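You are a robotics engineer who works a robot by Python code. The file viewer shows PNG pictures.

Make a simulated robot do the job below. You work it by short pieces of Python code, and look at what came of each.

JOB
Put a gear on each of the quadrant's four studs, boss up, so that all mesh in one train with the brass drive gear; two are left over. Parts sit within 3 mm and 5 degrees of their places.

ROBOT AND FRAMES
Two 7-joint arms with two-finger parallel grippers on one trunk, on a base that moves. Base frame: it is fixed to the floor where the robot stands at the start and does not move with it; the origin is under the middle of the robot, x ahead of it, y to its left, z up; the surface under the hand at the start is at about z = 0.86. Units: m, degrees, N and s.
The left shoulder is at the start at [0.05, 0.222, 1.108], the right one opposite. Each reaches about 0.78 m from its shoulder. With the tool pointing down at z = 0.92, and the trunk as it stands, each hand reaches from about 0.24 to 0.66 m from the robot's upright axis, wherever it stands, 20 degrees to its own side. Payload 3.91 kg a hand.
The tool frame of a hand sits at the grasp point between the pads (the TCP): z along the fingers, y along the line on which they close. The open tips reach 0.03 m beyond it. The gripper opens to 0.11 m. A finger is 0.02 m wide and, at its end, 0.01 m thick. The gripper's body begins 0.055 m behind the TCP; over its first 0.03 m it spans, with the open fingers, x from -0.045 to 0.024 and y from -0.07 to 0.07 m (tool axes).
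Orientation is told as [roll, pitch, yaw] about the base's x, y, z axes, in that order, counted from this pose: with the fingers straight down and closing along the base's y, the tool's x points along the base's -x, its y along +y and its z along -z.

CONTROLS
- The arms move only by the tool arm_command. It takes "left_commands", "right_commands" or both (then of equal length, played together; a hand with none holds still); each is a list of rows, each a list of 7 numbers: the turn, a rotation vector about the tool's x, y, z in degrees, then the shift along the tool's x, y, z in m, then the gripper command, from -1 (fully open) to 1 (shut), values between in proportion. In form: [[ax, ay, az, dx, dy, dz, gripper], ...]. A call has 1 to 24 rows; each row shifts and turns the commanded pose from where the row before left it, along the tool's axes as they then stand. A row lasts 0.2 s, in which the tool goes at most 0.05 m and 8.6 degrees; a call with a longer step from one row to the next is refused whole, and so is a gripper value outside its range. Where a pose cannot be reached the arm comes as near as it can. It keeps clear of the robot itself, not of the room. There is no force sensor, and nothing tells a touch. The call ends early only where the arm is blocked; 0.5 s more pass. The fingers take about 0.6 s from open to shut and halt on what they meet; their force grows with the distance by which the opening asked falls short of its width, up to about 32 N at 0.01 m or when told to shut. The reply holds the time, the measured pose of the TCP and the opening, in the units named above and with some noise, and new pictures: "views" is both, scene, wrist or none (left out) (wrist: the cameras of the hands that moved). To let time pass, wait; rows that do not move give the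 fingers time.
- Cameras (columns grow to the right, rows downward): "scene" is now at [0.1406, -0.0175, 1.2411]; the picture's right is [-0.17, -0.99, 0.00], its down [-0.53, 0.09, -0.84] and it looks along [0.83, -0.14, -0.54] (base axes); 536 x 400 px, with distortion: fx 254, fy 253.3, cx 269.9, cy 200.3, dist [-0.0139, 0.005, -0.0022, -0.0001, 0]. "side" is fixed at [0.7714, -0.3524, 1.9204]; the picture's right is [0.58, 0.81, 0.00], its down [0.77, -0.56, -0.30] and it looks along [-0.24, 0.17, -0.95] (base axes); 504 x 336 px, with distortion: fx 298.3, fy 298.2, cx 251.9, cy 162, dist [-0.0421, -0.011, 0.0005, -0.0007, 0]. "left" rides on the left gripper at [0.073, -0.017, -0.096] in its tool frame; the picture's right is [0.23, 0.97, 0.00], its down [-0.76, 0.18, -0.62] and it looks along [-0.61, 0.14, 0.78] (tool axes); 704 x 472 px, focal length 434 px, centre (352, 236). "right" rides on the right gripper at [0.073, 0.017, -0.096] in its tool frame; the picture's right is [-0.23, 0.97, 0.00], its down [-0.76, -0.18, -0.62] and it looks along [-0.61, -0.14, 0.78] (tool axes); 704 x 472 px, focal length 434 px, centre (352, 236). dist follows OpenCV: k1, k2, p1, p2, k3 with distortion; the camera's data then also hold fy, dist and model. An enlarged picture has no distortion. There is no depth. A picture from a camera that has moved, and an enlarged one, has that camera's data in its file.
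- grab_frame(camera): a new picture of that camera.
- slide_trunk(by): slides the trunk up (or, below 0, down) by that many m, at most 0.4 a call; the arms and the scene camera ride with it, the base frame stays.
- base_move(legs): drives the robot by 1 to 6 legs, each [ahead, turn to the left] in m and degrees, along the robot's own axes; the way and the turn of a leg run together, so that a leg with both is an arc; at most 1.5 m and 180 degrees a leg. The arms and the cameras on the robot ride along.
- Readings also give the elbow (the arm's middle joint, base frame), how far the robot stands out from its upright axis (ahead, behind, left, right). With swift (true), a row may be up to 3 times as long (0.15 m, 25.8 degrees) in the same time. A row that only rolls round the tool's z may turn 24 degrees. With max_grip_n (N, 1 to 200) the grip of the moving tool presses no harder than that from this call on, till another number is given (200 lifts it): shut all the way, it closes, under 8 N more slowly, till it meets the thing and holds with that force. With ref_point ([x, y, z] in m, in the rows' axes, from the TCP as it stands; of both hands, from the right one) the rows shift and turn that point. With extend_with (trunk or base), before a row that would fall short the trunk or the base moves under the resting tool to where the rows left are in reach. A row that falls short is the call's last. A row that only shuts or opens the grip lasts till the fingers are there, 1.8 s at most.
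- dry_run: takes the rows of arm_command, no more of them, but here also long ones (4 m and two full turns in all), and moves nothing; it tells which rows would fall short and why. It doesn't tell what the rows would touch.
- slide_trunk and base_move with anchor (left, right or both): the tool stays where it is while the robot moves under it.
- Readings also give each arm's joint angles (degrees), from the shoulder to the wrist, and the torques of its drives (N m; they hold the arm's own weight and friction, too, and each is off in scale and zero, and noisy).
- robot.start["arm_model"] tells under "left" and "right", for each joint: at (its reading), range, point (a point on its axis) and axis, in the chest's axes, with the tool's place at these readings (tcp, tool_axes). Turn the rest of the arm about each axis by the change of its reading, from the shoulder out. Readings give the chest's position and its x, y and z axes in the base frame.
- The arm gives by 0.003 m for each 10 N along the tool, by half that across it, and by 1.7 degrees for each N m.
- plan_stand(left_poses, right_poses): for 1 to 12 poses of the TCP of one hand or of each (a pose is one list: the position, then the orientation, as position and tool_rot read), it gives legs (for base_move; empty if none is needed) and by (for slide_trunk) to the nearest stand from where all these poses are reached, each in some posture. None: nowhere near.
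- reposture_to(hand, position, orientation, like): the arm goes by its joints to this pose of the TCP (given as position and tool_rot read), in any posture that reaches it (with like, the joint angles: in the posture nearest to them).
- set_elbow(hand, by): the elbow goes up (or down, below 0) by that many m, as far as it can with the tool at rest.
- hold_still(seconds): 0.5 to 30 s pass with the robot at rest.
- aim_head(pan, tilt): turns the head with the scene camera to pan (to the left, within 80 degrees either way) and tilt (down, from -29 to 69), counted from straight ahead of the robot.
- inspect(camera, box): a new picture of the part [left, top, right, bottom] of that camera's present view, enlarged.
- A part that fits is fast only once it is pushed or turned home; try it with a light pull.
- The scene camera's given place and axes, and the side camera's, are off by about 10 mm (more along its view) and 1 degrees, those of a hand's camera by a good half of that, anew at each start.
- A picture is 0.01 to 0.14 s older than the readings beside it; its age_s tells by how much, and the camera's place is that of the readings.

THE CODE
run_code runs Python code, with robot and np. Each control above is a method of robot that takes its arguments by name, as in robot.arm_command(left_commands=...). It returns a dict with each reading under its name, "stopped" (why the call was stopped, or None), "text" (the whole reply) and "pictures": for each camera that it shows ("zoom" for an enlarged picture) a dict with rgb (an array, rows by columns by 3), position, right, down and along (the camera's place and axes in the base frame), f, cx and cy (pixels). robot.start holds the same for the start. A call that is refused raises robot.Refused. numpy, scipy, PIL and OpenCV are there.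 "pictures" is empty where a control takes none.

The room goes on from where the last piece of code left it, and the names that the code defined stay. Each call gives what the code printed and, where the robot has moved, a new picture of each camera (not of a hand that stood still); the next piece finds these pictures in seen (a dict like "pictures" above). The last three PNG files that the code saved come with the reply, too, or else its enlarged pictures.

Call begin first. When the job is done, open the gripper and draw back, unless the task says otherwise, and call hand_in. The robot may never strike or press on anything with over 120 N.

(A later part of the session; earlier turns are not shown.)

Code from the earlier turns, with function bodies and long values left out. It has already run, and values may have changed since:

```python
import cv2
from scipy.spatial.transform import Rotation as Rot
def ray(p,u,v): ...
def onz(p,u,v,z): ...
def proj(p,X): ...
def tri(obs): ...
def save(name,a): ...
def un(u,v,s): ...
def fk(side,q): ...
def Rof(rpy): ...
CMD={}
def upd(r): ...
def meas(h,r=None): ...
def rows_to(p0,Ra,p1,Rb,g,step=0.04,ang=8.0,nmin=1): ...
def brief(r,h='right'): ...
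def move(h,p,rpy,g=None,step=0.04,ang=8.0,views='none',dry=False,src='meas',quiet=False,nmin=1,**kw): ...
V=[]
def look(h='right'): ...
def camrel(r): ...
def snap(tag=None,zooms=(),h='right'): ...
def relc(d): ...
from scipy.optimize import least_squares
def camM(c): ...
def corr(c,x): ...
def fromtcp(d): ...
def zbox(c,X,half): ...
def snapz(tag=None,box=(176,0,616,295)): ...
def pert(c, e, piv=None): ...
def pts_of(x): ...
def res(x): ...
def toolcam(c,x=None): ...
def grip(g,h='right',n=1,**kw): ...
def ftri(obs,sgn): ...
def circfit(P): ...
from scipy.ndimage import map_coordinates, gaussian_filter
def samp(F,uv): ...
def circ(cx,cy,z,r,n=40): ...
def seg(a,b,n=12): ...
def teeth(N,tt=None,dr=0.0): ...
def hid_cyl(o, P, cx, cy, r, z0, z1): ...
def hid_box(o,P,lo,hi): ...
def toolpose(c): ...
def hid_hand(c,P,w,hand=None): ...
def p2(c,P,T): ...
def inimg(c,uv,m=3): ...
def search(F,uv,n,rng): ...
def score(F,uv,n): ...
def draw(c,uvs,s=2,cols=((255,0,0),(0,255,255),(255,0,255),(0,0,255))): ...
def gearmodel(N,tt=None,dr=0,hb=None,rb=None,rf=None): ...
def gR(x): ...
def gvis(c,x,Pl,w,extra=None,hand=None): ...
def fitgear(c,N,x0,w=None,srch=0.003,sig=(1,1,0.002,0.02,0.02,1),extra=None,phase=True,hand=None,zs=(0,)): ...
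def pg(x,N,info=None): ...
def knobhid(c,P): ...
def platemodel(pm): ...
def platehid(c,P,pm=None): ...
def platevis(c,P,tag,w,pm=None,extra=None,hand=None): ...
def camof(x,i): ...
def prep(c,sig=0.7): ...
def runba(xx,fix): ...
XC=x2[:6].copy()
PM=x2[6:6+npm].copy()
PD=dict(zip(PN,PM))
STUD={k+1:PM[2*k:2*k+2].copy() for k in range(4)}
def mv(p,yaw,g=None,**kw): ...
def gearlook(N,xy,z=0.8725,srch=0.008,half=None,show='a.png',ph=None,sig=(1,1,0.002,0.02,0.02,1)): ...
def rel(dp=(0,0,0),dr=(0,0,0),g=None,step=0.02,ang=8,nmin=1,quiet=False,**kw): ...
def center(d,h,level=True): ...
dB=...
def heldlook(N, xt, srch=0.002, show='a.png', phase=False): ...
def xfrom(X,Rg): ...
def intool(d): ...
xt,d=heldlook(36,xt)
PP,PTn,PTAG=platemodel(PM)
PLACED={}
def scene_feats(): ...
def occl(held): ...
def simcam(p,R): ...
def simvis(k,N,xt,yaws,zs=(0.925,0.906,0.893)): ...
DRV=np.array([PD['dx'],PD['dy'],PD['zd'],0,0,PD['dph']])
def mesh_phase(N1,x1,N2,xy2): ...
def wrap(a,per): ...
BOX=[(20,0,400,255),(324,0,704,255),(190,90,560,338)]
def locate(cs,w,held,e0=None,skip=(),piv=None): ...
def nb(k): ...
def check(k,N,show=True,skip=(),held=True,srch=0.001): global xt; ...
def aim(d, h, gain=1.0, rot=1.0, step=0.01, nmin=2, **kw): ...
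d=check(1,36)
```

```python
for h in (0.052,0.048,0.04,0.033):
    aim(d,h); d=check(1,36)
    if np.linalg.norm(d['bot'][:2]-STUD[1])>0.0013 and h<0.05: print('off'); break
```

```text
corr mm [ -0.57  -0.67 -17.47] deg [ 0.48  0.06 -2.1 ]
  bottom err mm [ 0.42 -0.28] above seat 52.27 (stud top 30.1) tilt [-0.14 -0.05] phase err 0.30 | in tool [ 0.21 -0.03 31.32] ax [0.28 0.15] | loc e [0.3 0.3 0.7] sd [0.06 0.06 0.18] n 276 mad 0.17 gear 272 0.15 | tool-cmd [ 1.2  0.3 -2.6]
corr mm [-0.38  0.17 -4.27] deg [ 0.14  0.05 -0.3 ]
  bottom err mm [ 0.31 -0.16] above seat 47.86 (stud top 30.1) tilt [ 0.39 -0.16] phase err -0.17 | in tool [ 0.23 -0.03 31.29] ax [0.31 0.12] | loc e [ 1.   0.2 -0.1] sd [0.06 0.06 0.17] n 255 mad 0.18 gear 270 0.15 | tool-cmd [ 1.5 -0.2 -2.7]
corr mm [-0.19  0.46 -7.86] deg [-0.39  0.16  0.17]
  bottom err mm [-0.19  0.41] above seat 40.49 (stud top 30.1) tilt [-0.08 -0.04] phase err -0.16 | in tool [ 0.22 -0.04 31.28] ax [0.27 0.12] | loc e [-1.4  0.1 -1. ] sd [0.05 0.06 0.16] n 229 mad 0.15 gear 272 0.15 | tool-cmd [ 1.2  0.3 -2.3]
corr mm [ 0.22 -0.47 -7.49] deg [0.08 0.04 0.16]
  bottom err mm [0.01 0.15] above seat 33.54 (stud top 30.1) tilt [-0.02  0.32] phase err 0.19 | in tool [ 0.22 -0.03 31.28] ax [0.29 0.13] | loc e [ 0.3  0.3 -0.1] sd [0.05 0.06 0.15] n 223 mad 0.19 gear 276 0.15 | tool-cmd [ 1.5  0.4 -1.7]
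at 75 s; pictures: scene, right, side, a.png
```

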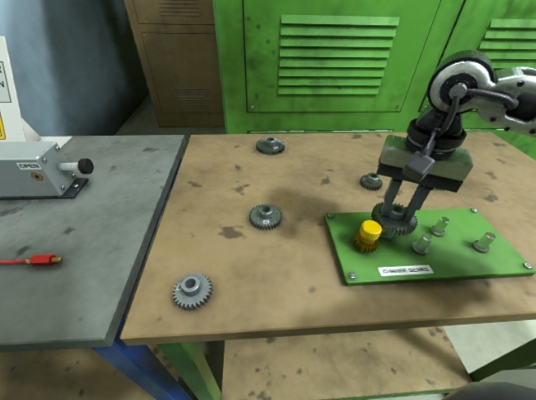

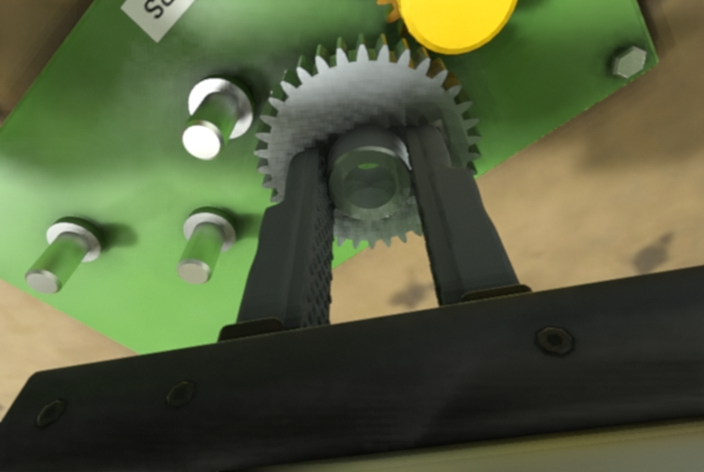

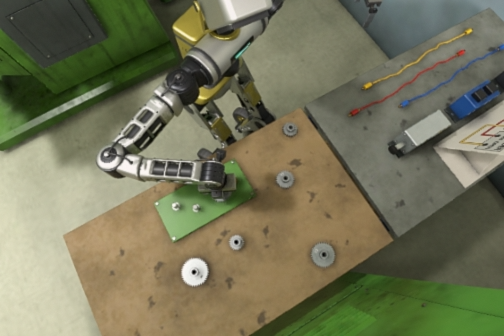

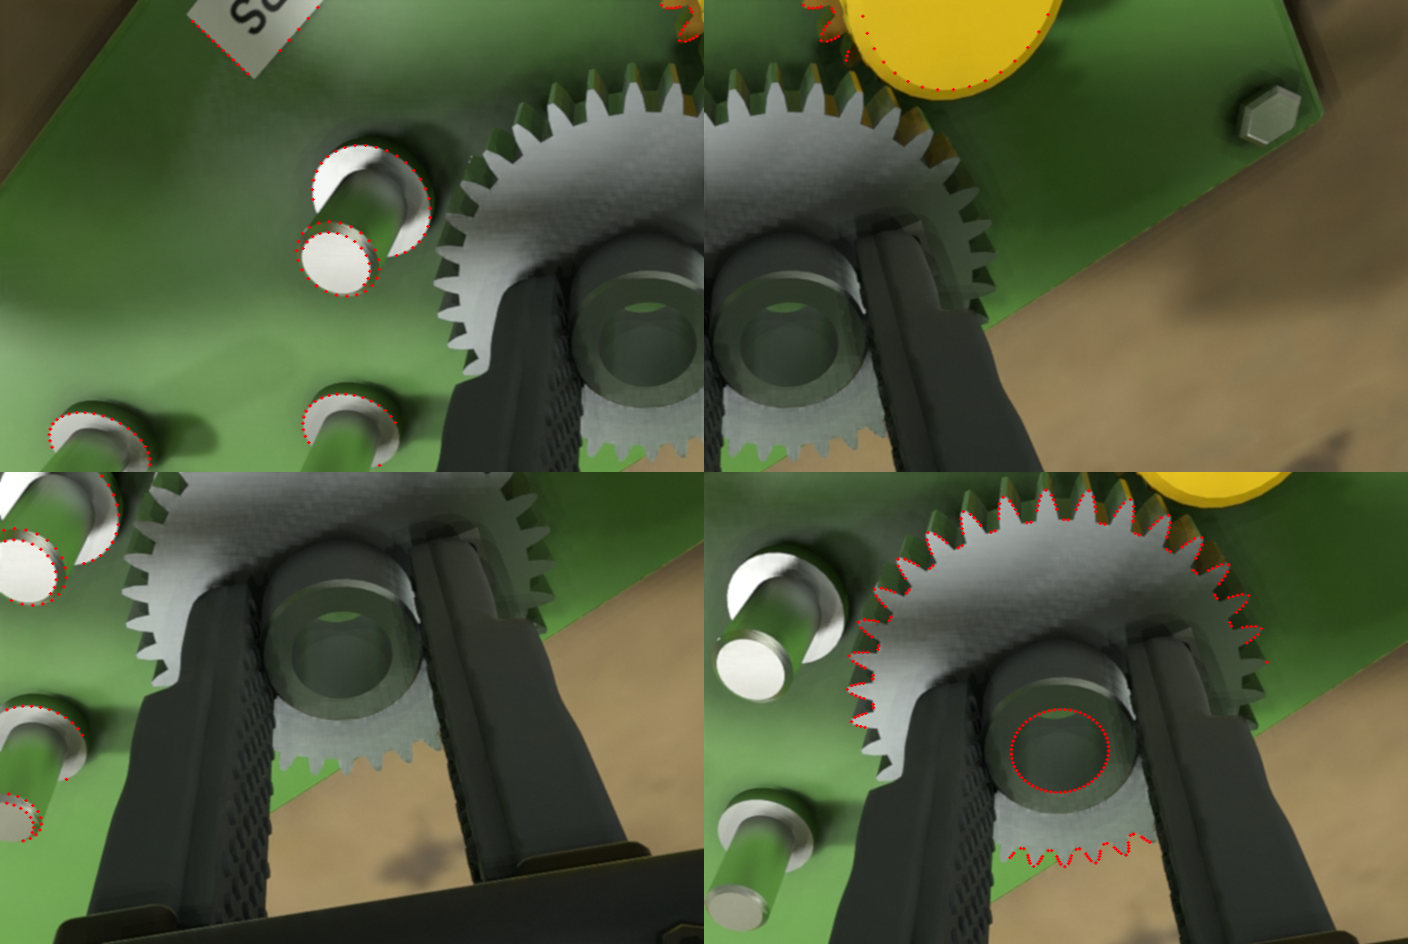

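```python
def descend(d,hs,gain=0.5,rot=0.5,tol=0.0016):
    for h in hs:
        z0=xt[0][2]
        r=aim(d,h,gain=gain,rot=rot,step=0.003); d=check(d['k'],d['N'])
        lag=d['bot'][2]-PD['zc']-h
        if lag>tol or r['stopped']: print('LAG',lag); break
    return d
d=descend(d,[0.028,0.024,0.019,0.014])
```

```text
corr mm [-0.07 -0.08 -5.54] deg [ 0.01 -0.16 -0.09]
  bottom err mm [-0.46  0.06] above seat 27.47 (stud top 30.1) tilt [-0.02  0.26] phase err 0.18 | in tool [ 0.23 -0.04 31.26] ax [0.31 0.14] | loc e [ 0.4 -0.3  0.4] sd [0.04 0.06 0.14] n 221 mad 0.18 gear 275 0.15 | tool-cmd [ 1.   0.4 -2.3]
corr mm [ 0.18 -0.04 -3.47] deg [ 0.01 -0.13 -0.09]
  bottom err mm [ 0.17 -0.02] above seat 24.22 (stud top 30.1) tilt [-0.09 -0.08] phase err 0.20 | in tool [ 0.25 -0.04 31.25] ax [0.3  0.18] | loc e [-0.2 -0.5  0.3] sd [0.04 0.06 0.14] n 221 mad 0.19 gear 281 0.15 | tool-cmd [ 1.2  0.4 -2.1]
corr mm [-0.07 -0.01 -5.22] deg [ 0.04  0.04 -0.1 ]
  bottom err mm [ 0.17 -0.  ] above seat 19.01 (stud top 30.1) tilt [-0.04 -0.05] phase err 0.25 | in tool [ 0.25 -0.04 31.25] ax [0.21 0.19] | loc e [1.2 0.6 0.1] sd [0.04 0.06 0.14] n 212 mad 0.19 gear 290 0.15 | tool-cmd [ 1.3  0.4 -2. ]
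corr mm [-0.08 -0.01 -5.01] deg [ 0.02  0.03 -0.13]
  bottom err mm [-0.29 -0.15] above seat 14.17 (stud top 30.1) tilt [-0.02 -0.04] phase err -0.25 | in tool [ 0.26 -0.04 31.24] ax [0.2  0.16] | loc e [-0.3 -0.   0.1] sd [0.04 0.06 0.14] n 193 mad 0.22 gear 273 0.13 | tool-cmd [ 0.9  0.3 -1.9]
at 80 s; pictures: scene, right, side, a.png
```

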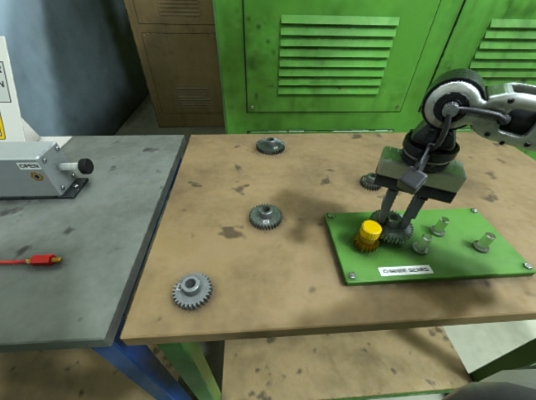

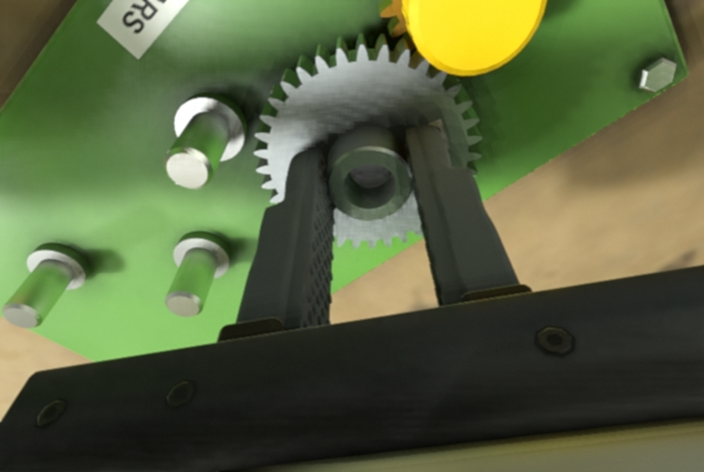

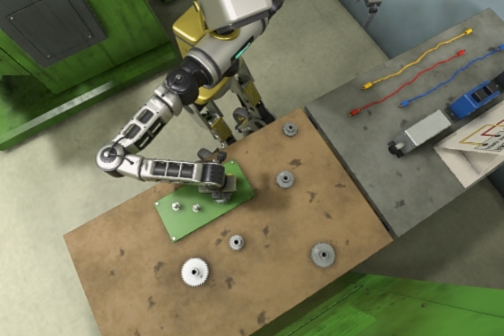

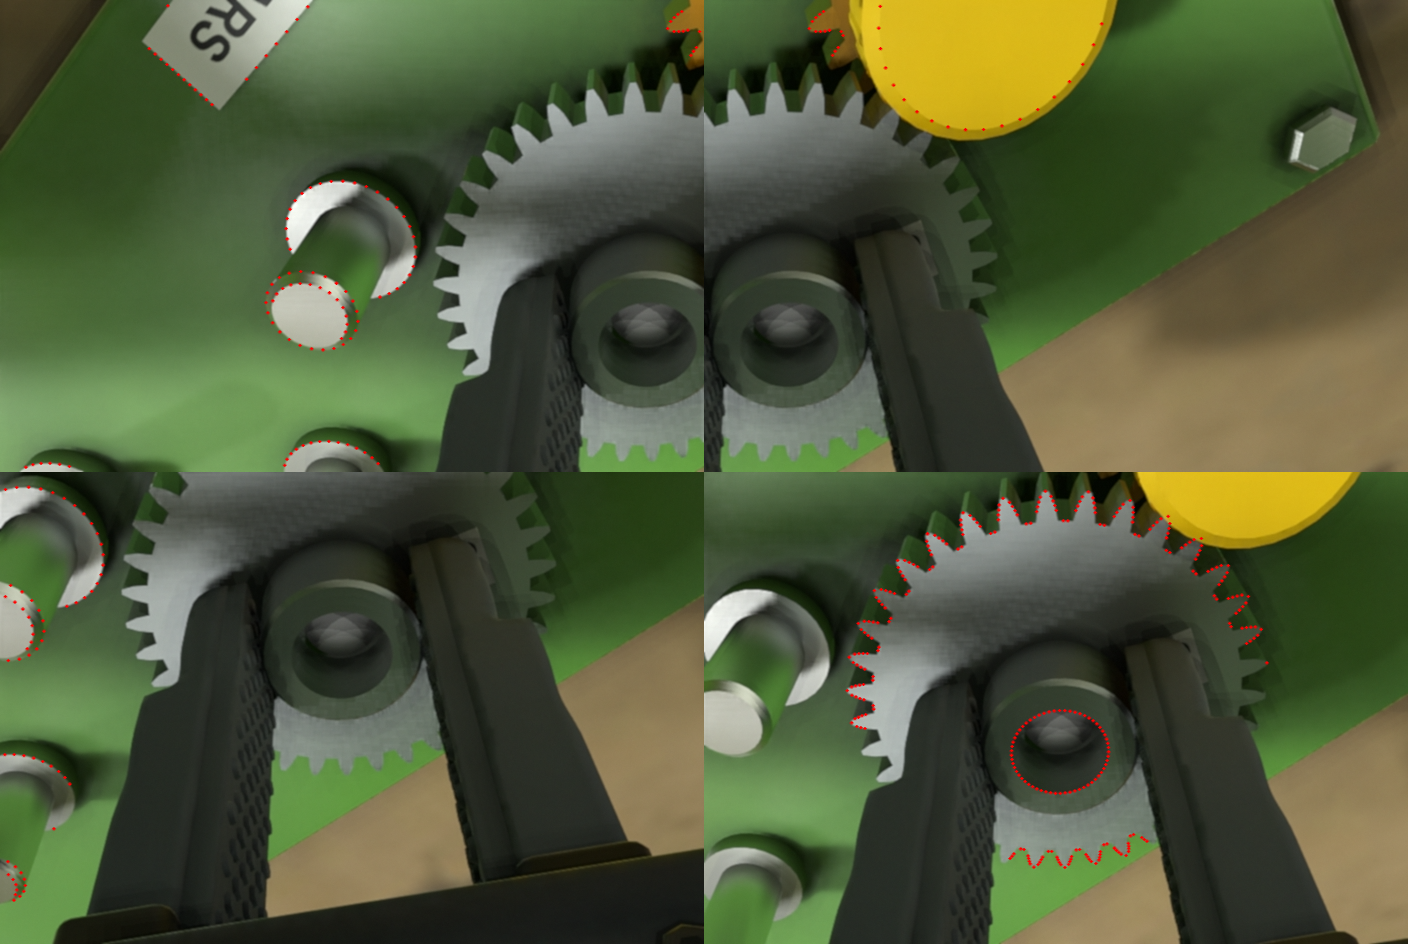

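```python
d=descend(d,[0.010,0.005,0.0,-0.0008])
```

```text
corr mm [ 0.15  0.07 -4.17] deg [0.01 0.02 0.12]
  bottom err mm [0.11 0.35] above seat 9.80 (stud top 30.1) tilt [-0.01 -0.09] phase err -0.22 | in tool [ 0.27 -0.06 31.23] ax [0.23 0.16] | loc e [-0.1  0.9  0.7] sd [0.04 0.06 0.13] n 174 mad 0.27 gear 278 0.14 | tool-cmd [ 1.2  0.7 -2.1]
corr mm [-0.04 -0.18 -4.8 ] deg [0.   0.05 0.11]
  bottom err mm [0.19 0.12] above seat 5.20 (stud top 30.1) tilt [-0.04 -0.02] phase err 0.30 | in tool [ 0.24 -0.04 31.29] ax [0.25 0.19] | loc e [ 0.1  0.8 -0.8] sd [0.04 0.07 0.13] n 163 mad 0.25 gear 277 0.14 | tool-cmd [ 1.3  0.6 -1.8]
corr mm [-0.09 -0.07 -5.2 ] deg [ 0.02  0.01 -0.15]
  bottom err mm [-0.02 -0.09] above seat 0.44 (stud top 30.1) tilt [0.19 0.15] phase err 0.44 | in tool [ 0.3  -0.05 31.23] ax [0.01 0.19] | loc e [1.4 0.  0.7] sd [0.04 0.06 0.11] n 256 mad 0.24 gear 245 0.16 | tool-cmd [ 1.3  0.4 -1.5]
corr mm [-0.02  0.08 -1.24] deg [-0.1  -0.08 -0.22]
  bottom err mm [-0.02 -0.04] above seat 0.47 (stud top 30.1) tilt [0.32 0.11] phase err -0.00 | in tool [ 0.3  -0.05 31.23] ax [-0.02  0.17] | loc e [-0.2  0.3  1. ] sd [0.04 0.06 0.11] n 261 mad 0.24 gear 246 0.18 | tool-cmd [ 1.2  0.3 -0.2]
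at 85 s; pictures: scene, right, side, a.png
```

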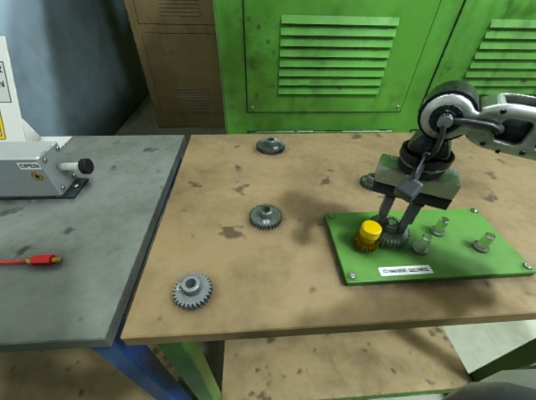

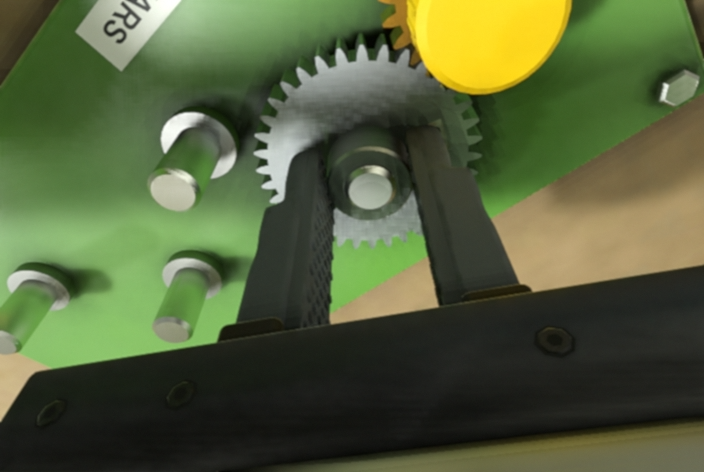

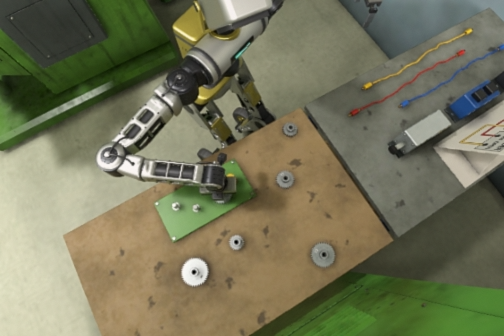

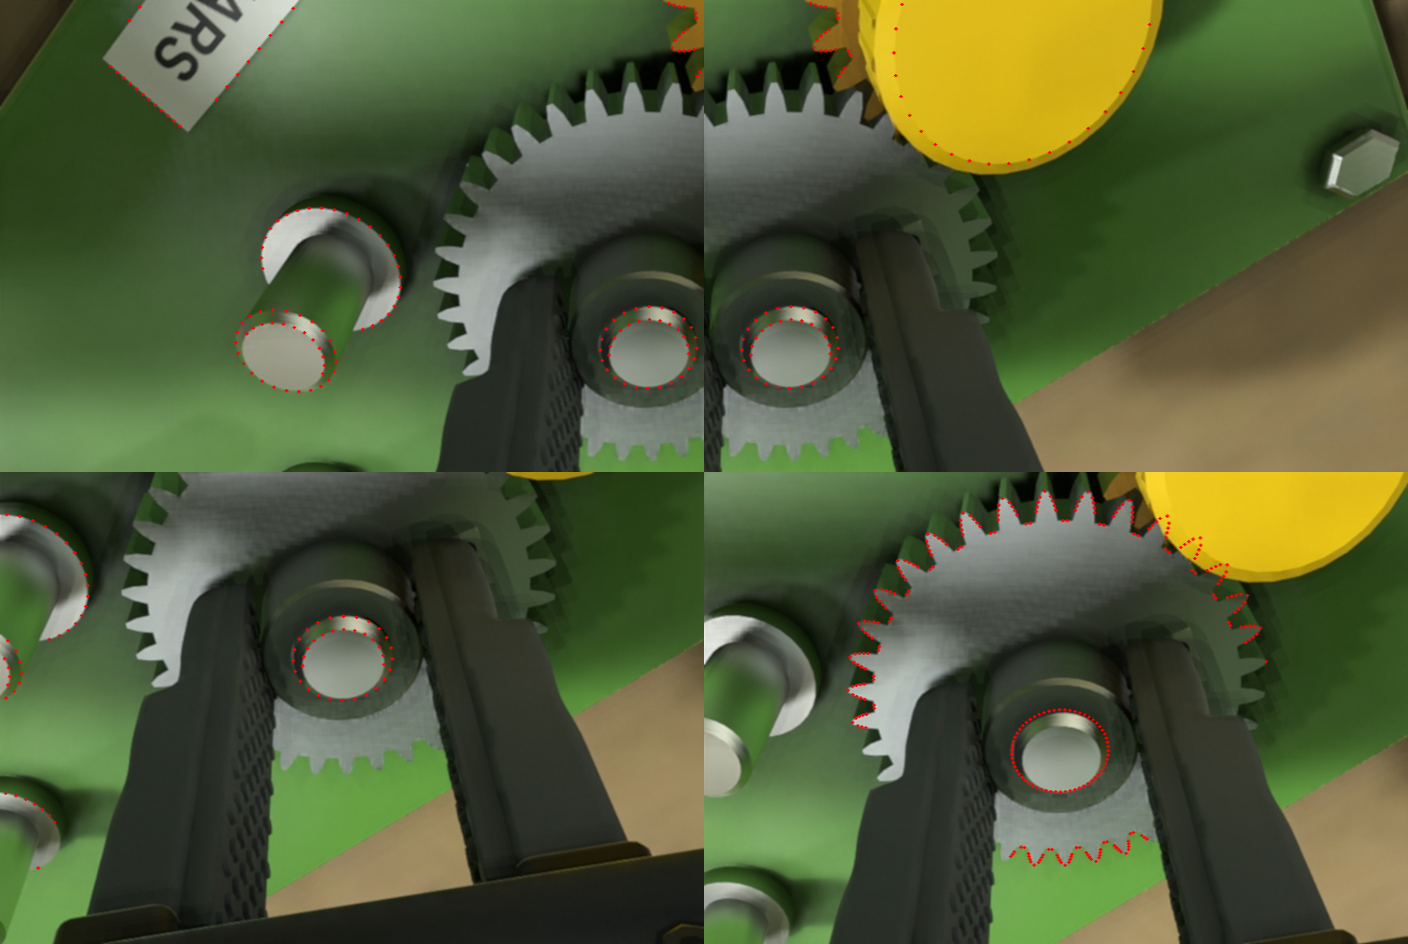

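```python
def survey(ks,show=True,boxes=None):
    d=snap(zooms=boxes or BOX); w=d['r']['right_grip_width']; cs=[corr(z,XC) for z in d['z']]
    cs,inf=locate(cs,w,None,skip=['G%d'%k for k in ks],piv=np.r_[STUD[ks[0]],0.895])
    print('loc e',(inf['e'][:3]*1000).round(1),'sd',(inf['sd'][:3]*1000).round(2),inf['n'],round(inf['mad'],2))
    c=corr(d['c'],XC); tl=[draw(a,[u] if u is not None else [],s=1) for a,u in zip(cs,inf['uv'])][:2]
    for k in ks:
        N,x0=PLACED[k] if k else (20,DRV)
        half=(N+2)*1e-3*1.1*c['f']/np.linalg.norm(x0[:3]-c['position'])+8
        cz=dict(robot.inspect(camera='right',box=zbox(d['c'],x0[:3],min(half,235)))['pictures']['zoom'])
        for a in ('position','right','down','along'): cz[a]=cs[0][a]
        def ex(c,P):
            m=platehid(c,P)&(P[:,2]<0.9)
            for j,(n,x) in PLACED.items():
                if j!=k: m|=hid_cyl(c['position'],P,x[0],x[1],0.0145,x[2],x[2]+0.015)
            return m|(P[:,2]>0.9)
        x,gi=fitgear(cz,N,x0,w=w,srch=0.0005,sig=(.001,.001,0.002,0.01,0.01,1),extra=ex,phase=True)
        N1,x1=nb(k); dph=np.degrees(wrap(x[5]-mesh_phase(N1,x1,N,STUD[k]),2*np.pi/N))
        print(f"stud {k} N {N}: off {((x[:2]-STUD[k])*1000).round(2)} face above drive's {(x[2]-PD['zd'])*1000:.2f} tilt {np.degrees(x[3:5]).round(2)} phase err {dph:.2f} turned {np.degrees(wrap(x[5]-x0[5],2*np.pi/N)):.2f} n {gi['n']}/{gi['of']} {gi['mad']:.2f}")
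        PLACED[k]=(N,x); tl.append(draw(cz,[gi['uv']],s=1))
    if show:
        tl=[cv2.resize(a,(704,472)) for a in tl]
        if len(tl)%2: tl.append(tl[0]*0)
        save('a.png',np.vstack([np.hstack(tl[i:i+2]) for i in range(0,len(tl),2)]))
    return d
def release(d):
    rel([0,0,0.0008],quiet=True); grip(0.45); grip(0.27)
    PLACED[d['k']]=(d['N'],d['x'].copy())
    rel([0,0,0.025],step=0.008,quiet=True); rel([0,0,0.035],step=0.02)
release(d)
mv([0.515,-0.325,0.985],-15,g=-1)
s_=survey([1])
```

```text
t 86.1 right [0.5312, -0.3144, 0.9241] [0.3, 0.1, -32.5] w 0.0301 q [88.2, 92.7, -88.1, 124.6, -89.7, 89.8, -98.9] chest z 1.1132 stopped: None
t 86.7 right [0.5312, -0.3144, 0.924] [0.3, 0.1, -32.5] w 0.0401 q [88.2, 92.7, -88.1, 124.6, -89.7, 89.8, -98.9] chest z 1.1132 stopped: None
t 88.6 right [0.5313, -0.3161, 0.9812] [0.3, 0.1, -32.5] w 0.0401 q [92.9, 91.7, -80.5, 123.3, -83.0, 100.1, -98.5] chest z 1.1132 stopped: None
t 89.7 right [0.5149, -0.3239, 0.9827] [0.0, 0.0, -14.7] w 0.1098 q [93.0, 94.9, -78.8, 126.2, -81.8, 101.6, -116.5] chest z 1.1087 stopped: None
loc e [0.8 0.6 0.6] sd [0.05 0.03 0.11] 318 0.16
stud 1 N 36: off [-0.07 -0.16] face above drive's 0.63 tilt [0.09 0.1 ] phase err -0.08 turned -0.08 n 396/396 0.12
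at 90 s; pictures: scene, right, side, a.png
```

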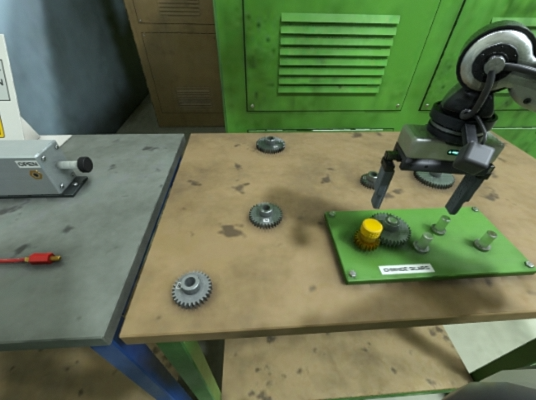

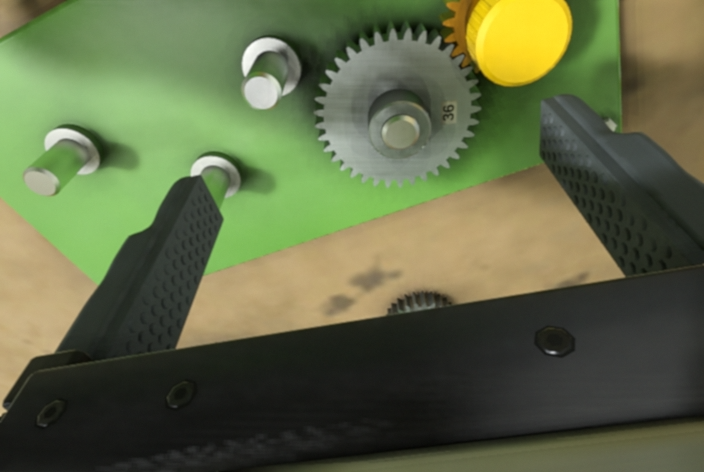

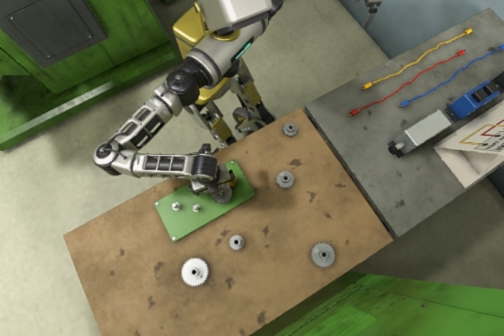

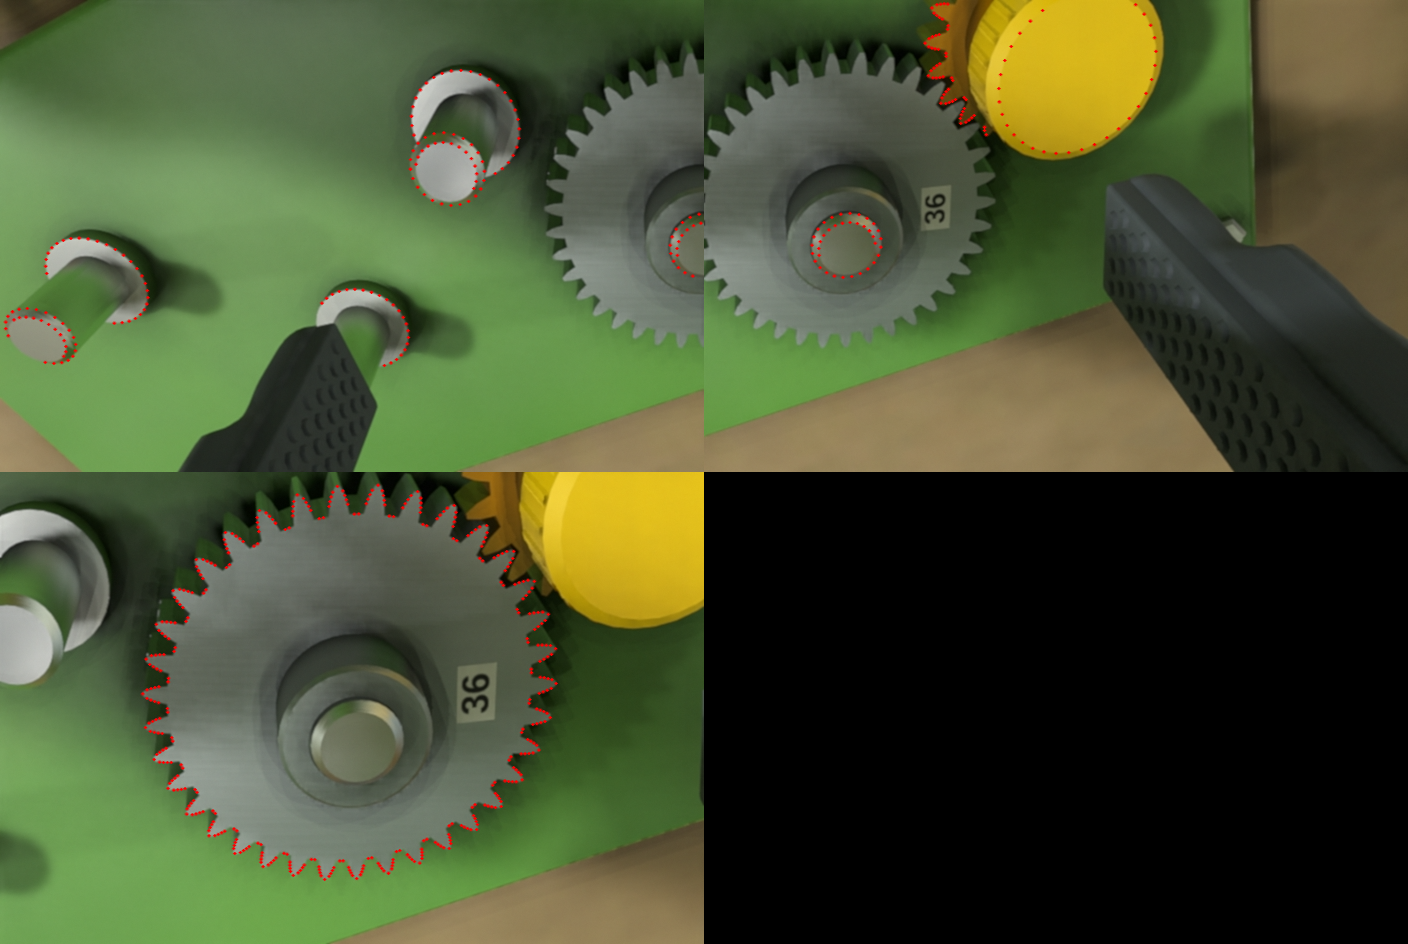

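```python
def approach(N,xy,yaw,srch=0.004,half=None):
    R=Rof([0,0,yaw]); p=np.r_[xy,0.965]+R@[0.008,0,0]
    mv([p[0],p[1],0.995],yaw,g=0.1,quiet=True); mv(p,yaw,quiet=True)
    d=gearlook(N,xy,srch=srch,half=half,show='b.png')
    for h in (0.055,0.05,0.042,0.036,0.0318):
        center(d,h); d=gearlook(N,d['x'][:2],srch=0.003,ph=d['x'][5])
        e=intool(d)[0]
        if h<=0.05 and np.linalg.norm(e[:2])>0.002: print('off'); break
    return d
dG=approach(24,[0.6977,-0.369],-30)
```

```text
gear 24 xyz mm [ 698.59 -369.02  872.65] tilt [-0.02  0.1 ] phase 2.62 (312, 318, 0.16)
 in tool mm [-6.99  0.74 89.71] axis in tool deg [-0.27  0.1 ] tool(cam) [ 0.6919 -0.3661  0.9623] cmd [ 0.6908 -0.365   0.965 ] read [ 0.6904 -0.3641  0.9635]
  corr mm [  6.71  -2.94 -34.68] deg [ 0.06  0.24 -0.  ]
t 93.5 right [0.6985, -0.3675, 0.9285] [0.0, 0.2, -29.8] w 0.049 q [83.5, 70.2, -80.1, 76.9, -92.9, 93.4, -127.2] chest z 1.1133 stopped: None
gear 24 xyz mm [ 699.18 -368.64  871.64] tilt [0.04 0.11] phase 2.74 (295, 309, 0.18)
 in tool mm [-0.28 -0.17 55.55] axis in tool deg [ 0.15 -0.09] tool(cam) [ 0.6993 -0.3684  0.9272] cmd [ 0.6975 -0.3679  0.9303] read [ 0.6986 -0.3673  0.9285]
  corr mm [-0.11 -0.25 -5.55] deg [-0.02 -0.23 -0.  ]
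t 94.7 right [0.6981, -0.3678, 0.9236] [0.0, 0.2, -29.8] w 0.049 q [82.9, 70.2, -80.3, 76.9, -92.9, 92.7, -127.1] chest z 1.1133 stopped: None
gear 24 xyz mm [ 698.49 -367.65  871.21] tilt [0.04 0.04] phase 2.77 (289, 305, 0.19)
 in tool mm [-0.3  -0.22 50.63] axis in tool deg [ 0.18 -0.12] tool(cam) [ 0.6986 -0.3673  0.9218] cmd [ 0.6974 -0.3682  0.9248] read [ 0.6981 -0.3677  0.9236]
  corr mm [-0.07 -0.32 -8.63] deg [ 0.01 -0.23 -0.  ]
t 96.0 right [0.6964, -0.3669, 0.914] [0.0, -0.2, -29.8] w 0.049 q [81.8, 70.7, -80.5, 77.7, -93.2, 91.0, -126.7] chest z 1.1133 stopped: None
gear 24 xyz mm [ 698.18 -367.9   871.6 ] tilt [0.16 0.1 ] phase 2.67 (247, 291, 0.18)
 in tool mm [-0.64 -0.2  42.3 ] axis in tool deg [-0.34 -0.01] tool(cam) [ 0.6976 -0.3674  0.9139] cmd [ 0.6973 -0.3685  0.9161] read [ 0.6966 -0.3668  0.9144]
  corr mm [ 0.59 -0.5  -6.3 ] deg [0.1  0.24 0.  ]
t 97.1 right [0.6974, -0.3682, 0.9088] [0.1, -0.2, -29.8] w 0.049 q [81.2, 70.5, -80.7, 77.4, -93.2, 90.2, -127.0] chest z 1.1133 stopped: None
gear 24 xyz mm [ 698.3  -368.09  871.97] tilt [0.13 0.07] phase 2.69 (211, 272, 0.2)
 in tool mm [ 0.31  0.43 36.79] axis in tool deg [-0.34 -0.03] tool(cam) [ 0.6982 -0.3686  0.9088] cmd [ 0.6979 -0.369   0.9098] read [ 0.6972 -0.3682  0.9088]
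  corr mm [ 0.08  0.48 -4.99] deg [0.13 0.25 0.  ]
t 98.2 right [0.6988, -0.3692, 0.9032] [-0.1, 0.3, -29.7] w 0.049 q [80.5, 70.1, -80.8, 76.7, -93.1, 89.8, -127.2] chest z 1.1133 stopped: None
gear 24 xyz mm [ 699.07 -368.66  871.48] tilt [0.11 0.09] phase 2.69 (180, 257, 0.2)
 in tool mm [-0.25 -0.42 30.99] axis in tool deg [ 0.16 -0.19] tool(cam) [ 0.6992 -0.3682  0.9025] cmd [ 0.698  -0.3685  0.9048] read [ 0.6988 -0.369   0.9033]
at 99 s; pictures: scene, right, side, b.png, a.png
```

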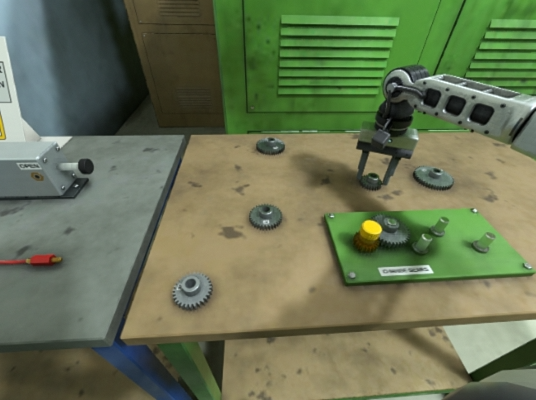

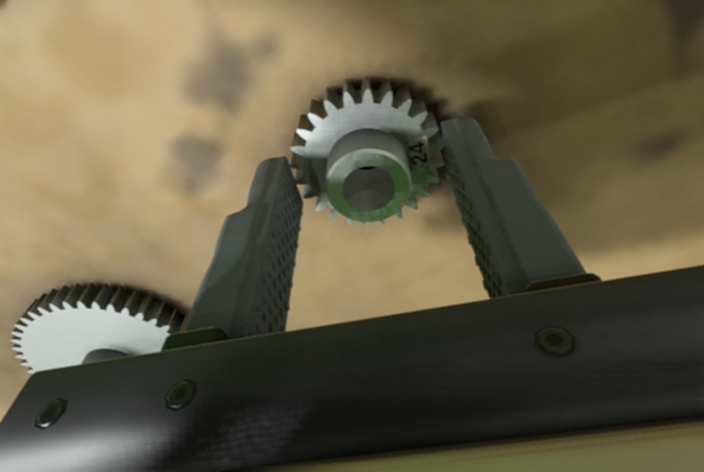

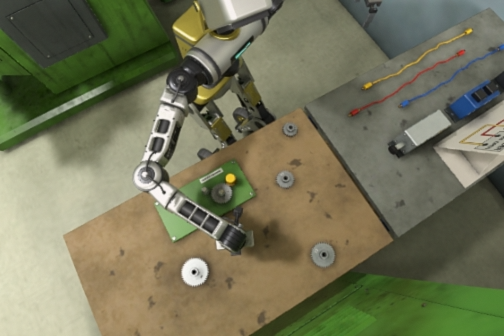

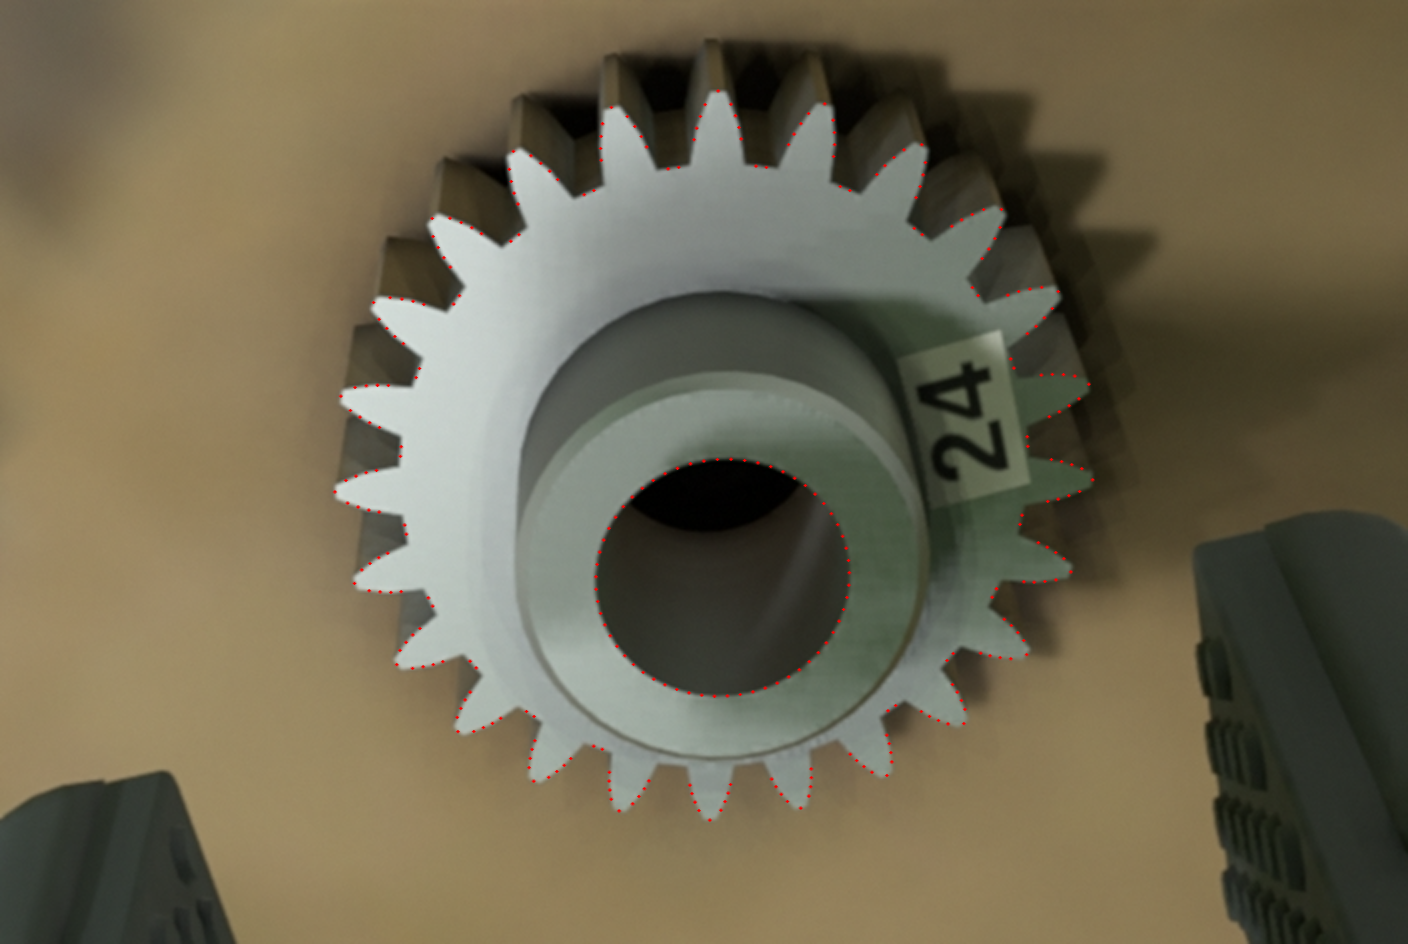

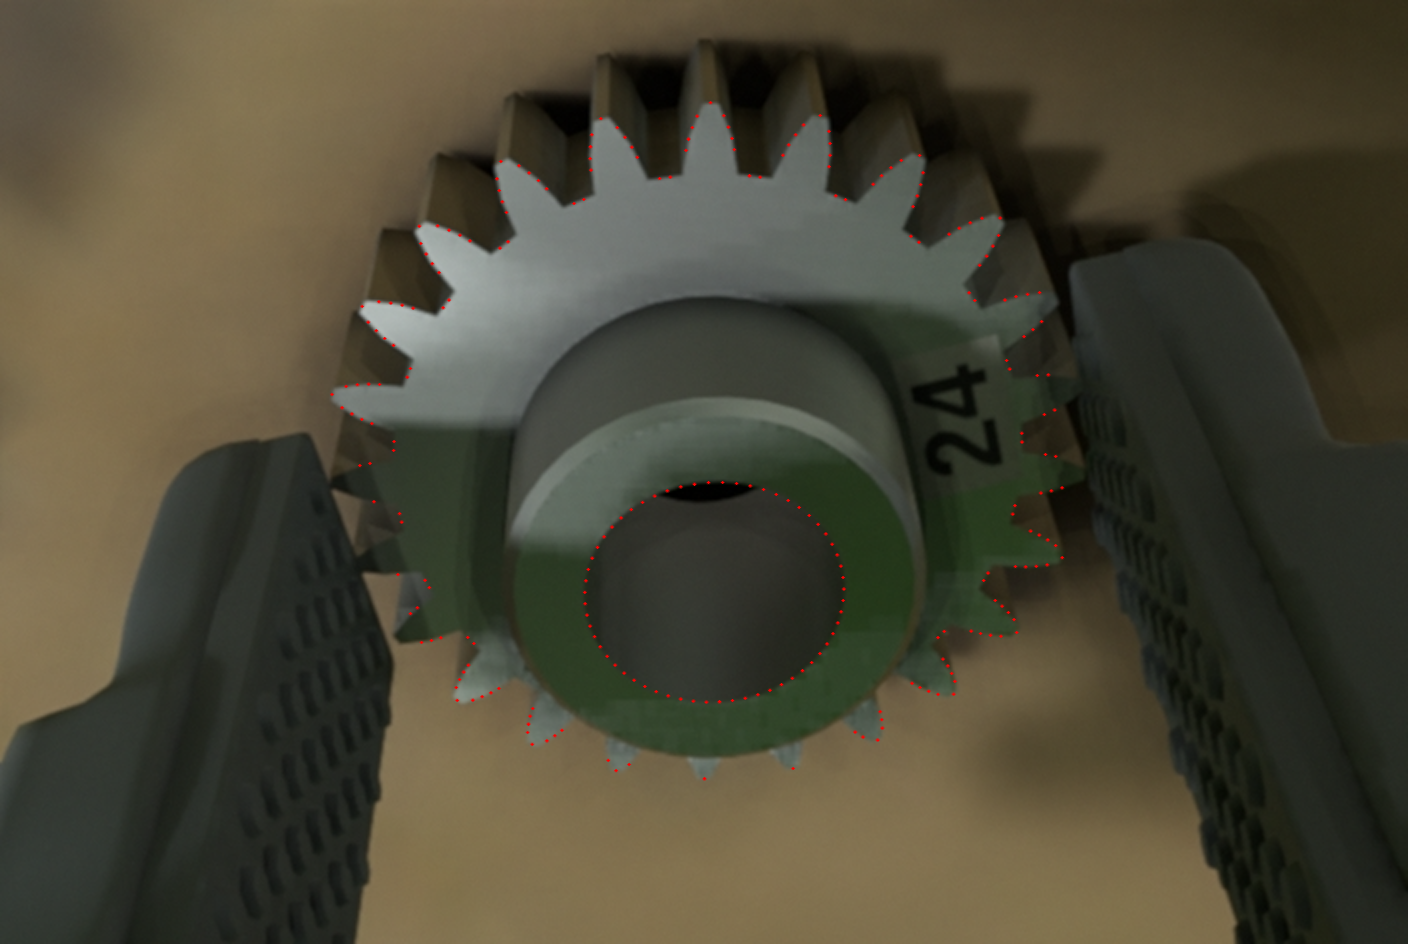

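```python
def pick(dG,N):
    global xt
    grip(0.42); grip(1,n=2)
    rel([0,0,0.02],step=0.01,quiet=True); rel([0,0,0.075],step=0.025)
    xt,d=heldlook(N,intool(dG))
rel([0,0,0.0005],quiet=True)
pick(dG,24)
simvis(2,24,xt,range(0,-130,-15))
```

```text
t 99.6 right [0.6988, -0.3691, 0.9035] [-0.1, 0.2, -29.7] w 0.0324 q [80.6, 70.1, -80.8, 76.8, -93.1, 89.8, -127.2] chest z 1.1133 stopped: None
t 100.4 right [0.6989, -0.3691, 0.9035] [-0.1, 0.2, -29.7] w 0.0265 q [80.6, 70.1, -80.8, 76.8, -93.0, 89.7, -127.2] chest z 1.1133 stopped: None
t 102.4 right [0.6999, -0.3679, 0.9954] [-0.1, 0.2, -29.7] w 0.0265 q [90.5, 68.4, -76.0, 74.6, -93.6, 104.2, -127.8] chest z 1.1133 stopped: None
gear 24 xyz mm [ 699.2  -369.13  966.29] tilt [-0.14  0.2 ] phase 2.73 (107, 157, 0.2)
 in tool mm [-0.2  -0.02 31.12] axis [0.16 0.09] phase in tool 147.46 w 0.0265
0 [0.06 0.09 0.06] D G1 K L c3 c4 o4 t4  | [0.04 0.06 0.05] D G1 K L c3 c4 o4 t4  | [0.04 0.04 0.05] D G1 K L c3 c4 o2 o4 t2 t4 
-15 [0.07 0.07 0.08] D G1 K L c4 o1 o4 t1 t4  | [0.05 0.05 0.06] D G1 K L c4 o1 o4 t1 t4  | [0.04 0.03 0.05] D G1 L c4 o1 o2 o4 t1 t2 t4 
-30 [0.07 0.06 0.09] D G1 K L c4 o1 o4 t1 t4  | [0.06 0.04 0.08] D G1 K L c3 c4 o1 o4 t1 t4  | [0.05 0.03 0.07] D G1 L c3 c4 o1 o2 o4 t1 t2 t4 
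-45 [0.08 0.07 0.12] G1 L c3 c4 o1 o3 o4 t1 t3  | [0.07 0.04 0.11] G1 L c3 c4 o1 t1  | [0.05 0.03 0.09] D G1 L c3 c4 o1 o2 t1 t2 
-60 [0.08 0.07 0.13] G1 L c3 o1 o3 t1 t3  | [0.06 0.05 0.12] G1 L c3 o1 t1  | [0.05 0.04 0.1 ] G1 L c3 o1 o2 t1 t2 
-75 [0.08 0.08 0.13] G1 L c3 o1 o3 t1  | [0.06 0.06 0.11] G1 L c3 o1 t1  | [0.04 0.05 0.1 ] G1 L c3 o1 o2 t1 t2 
-90 [0.09 0.09 0.15] G1 L c4 o1  | [0.05 0.07 0.13] G1 L o1  | [0.03 0.05 0.1 ] G1 L o1 o2 t1 t2 
-105 [0.08 0.1  0.17] G1 L c3  | [0.05 0.07 0.14] G1 L c3  | [0.03 0.05 0.1 ] G1 L c3 o1 o2 t2 
-120 [0.07 0.08 0.14] G1 L c3 o3 t3  | [0.04 0.05 0.1 ] G1 L c3 o3 t3  | [0.03 0.04 0.08] G1 L c3 o2 o3 t2 t3
at 103 s; pictures: scene, right, side, a.png
```

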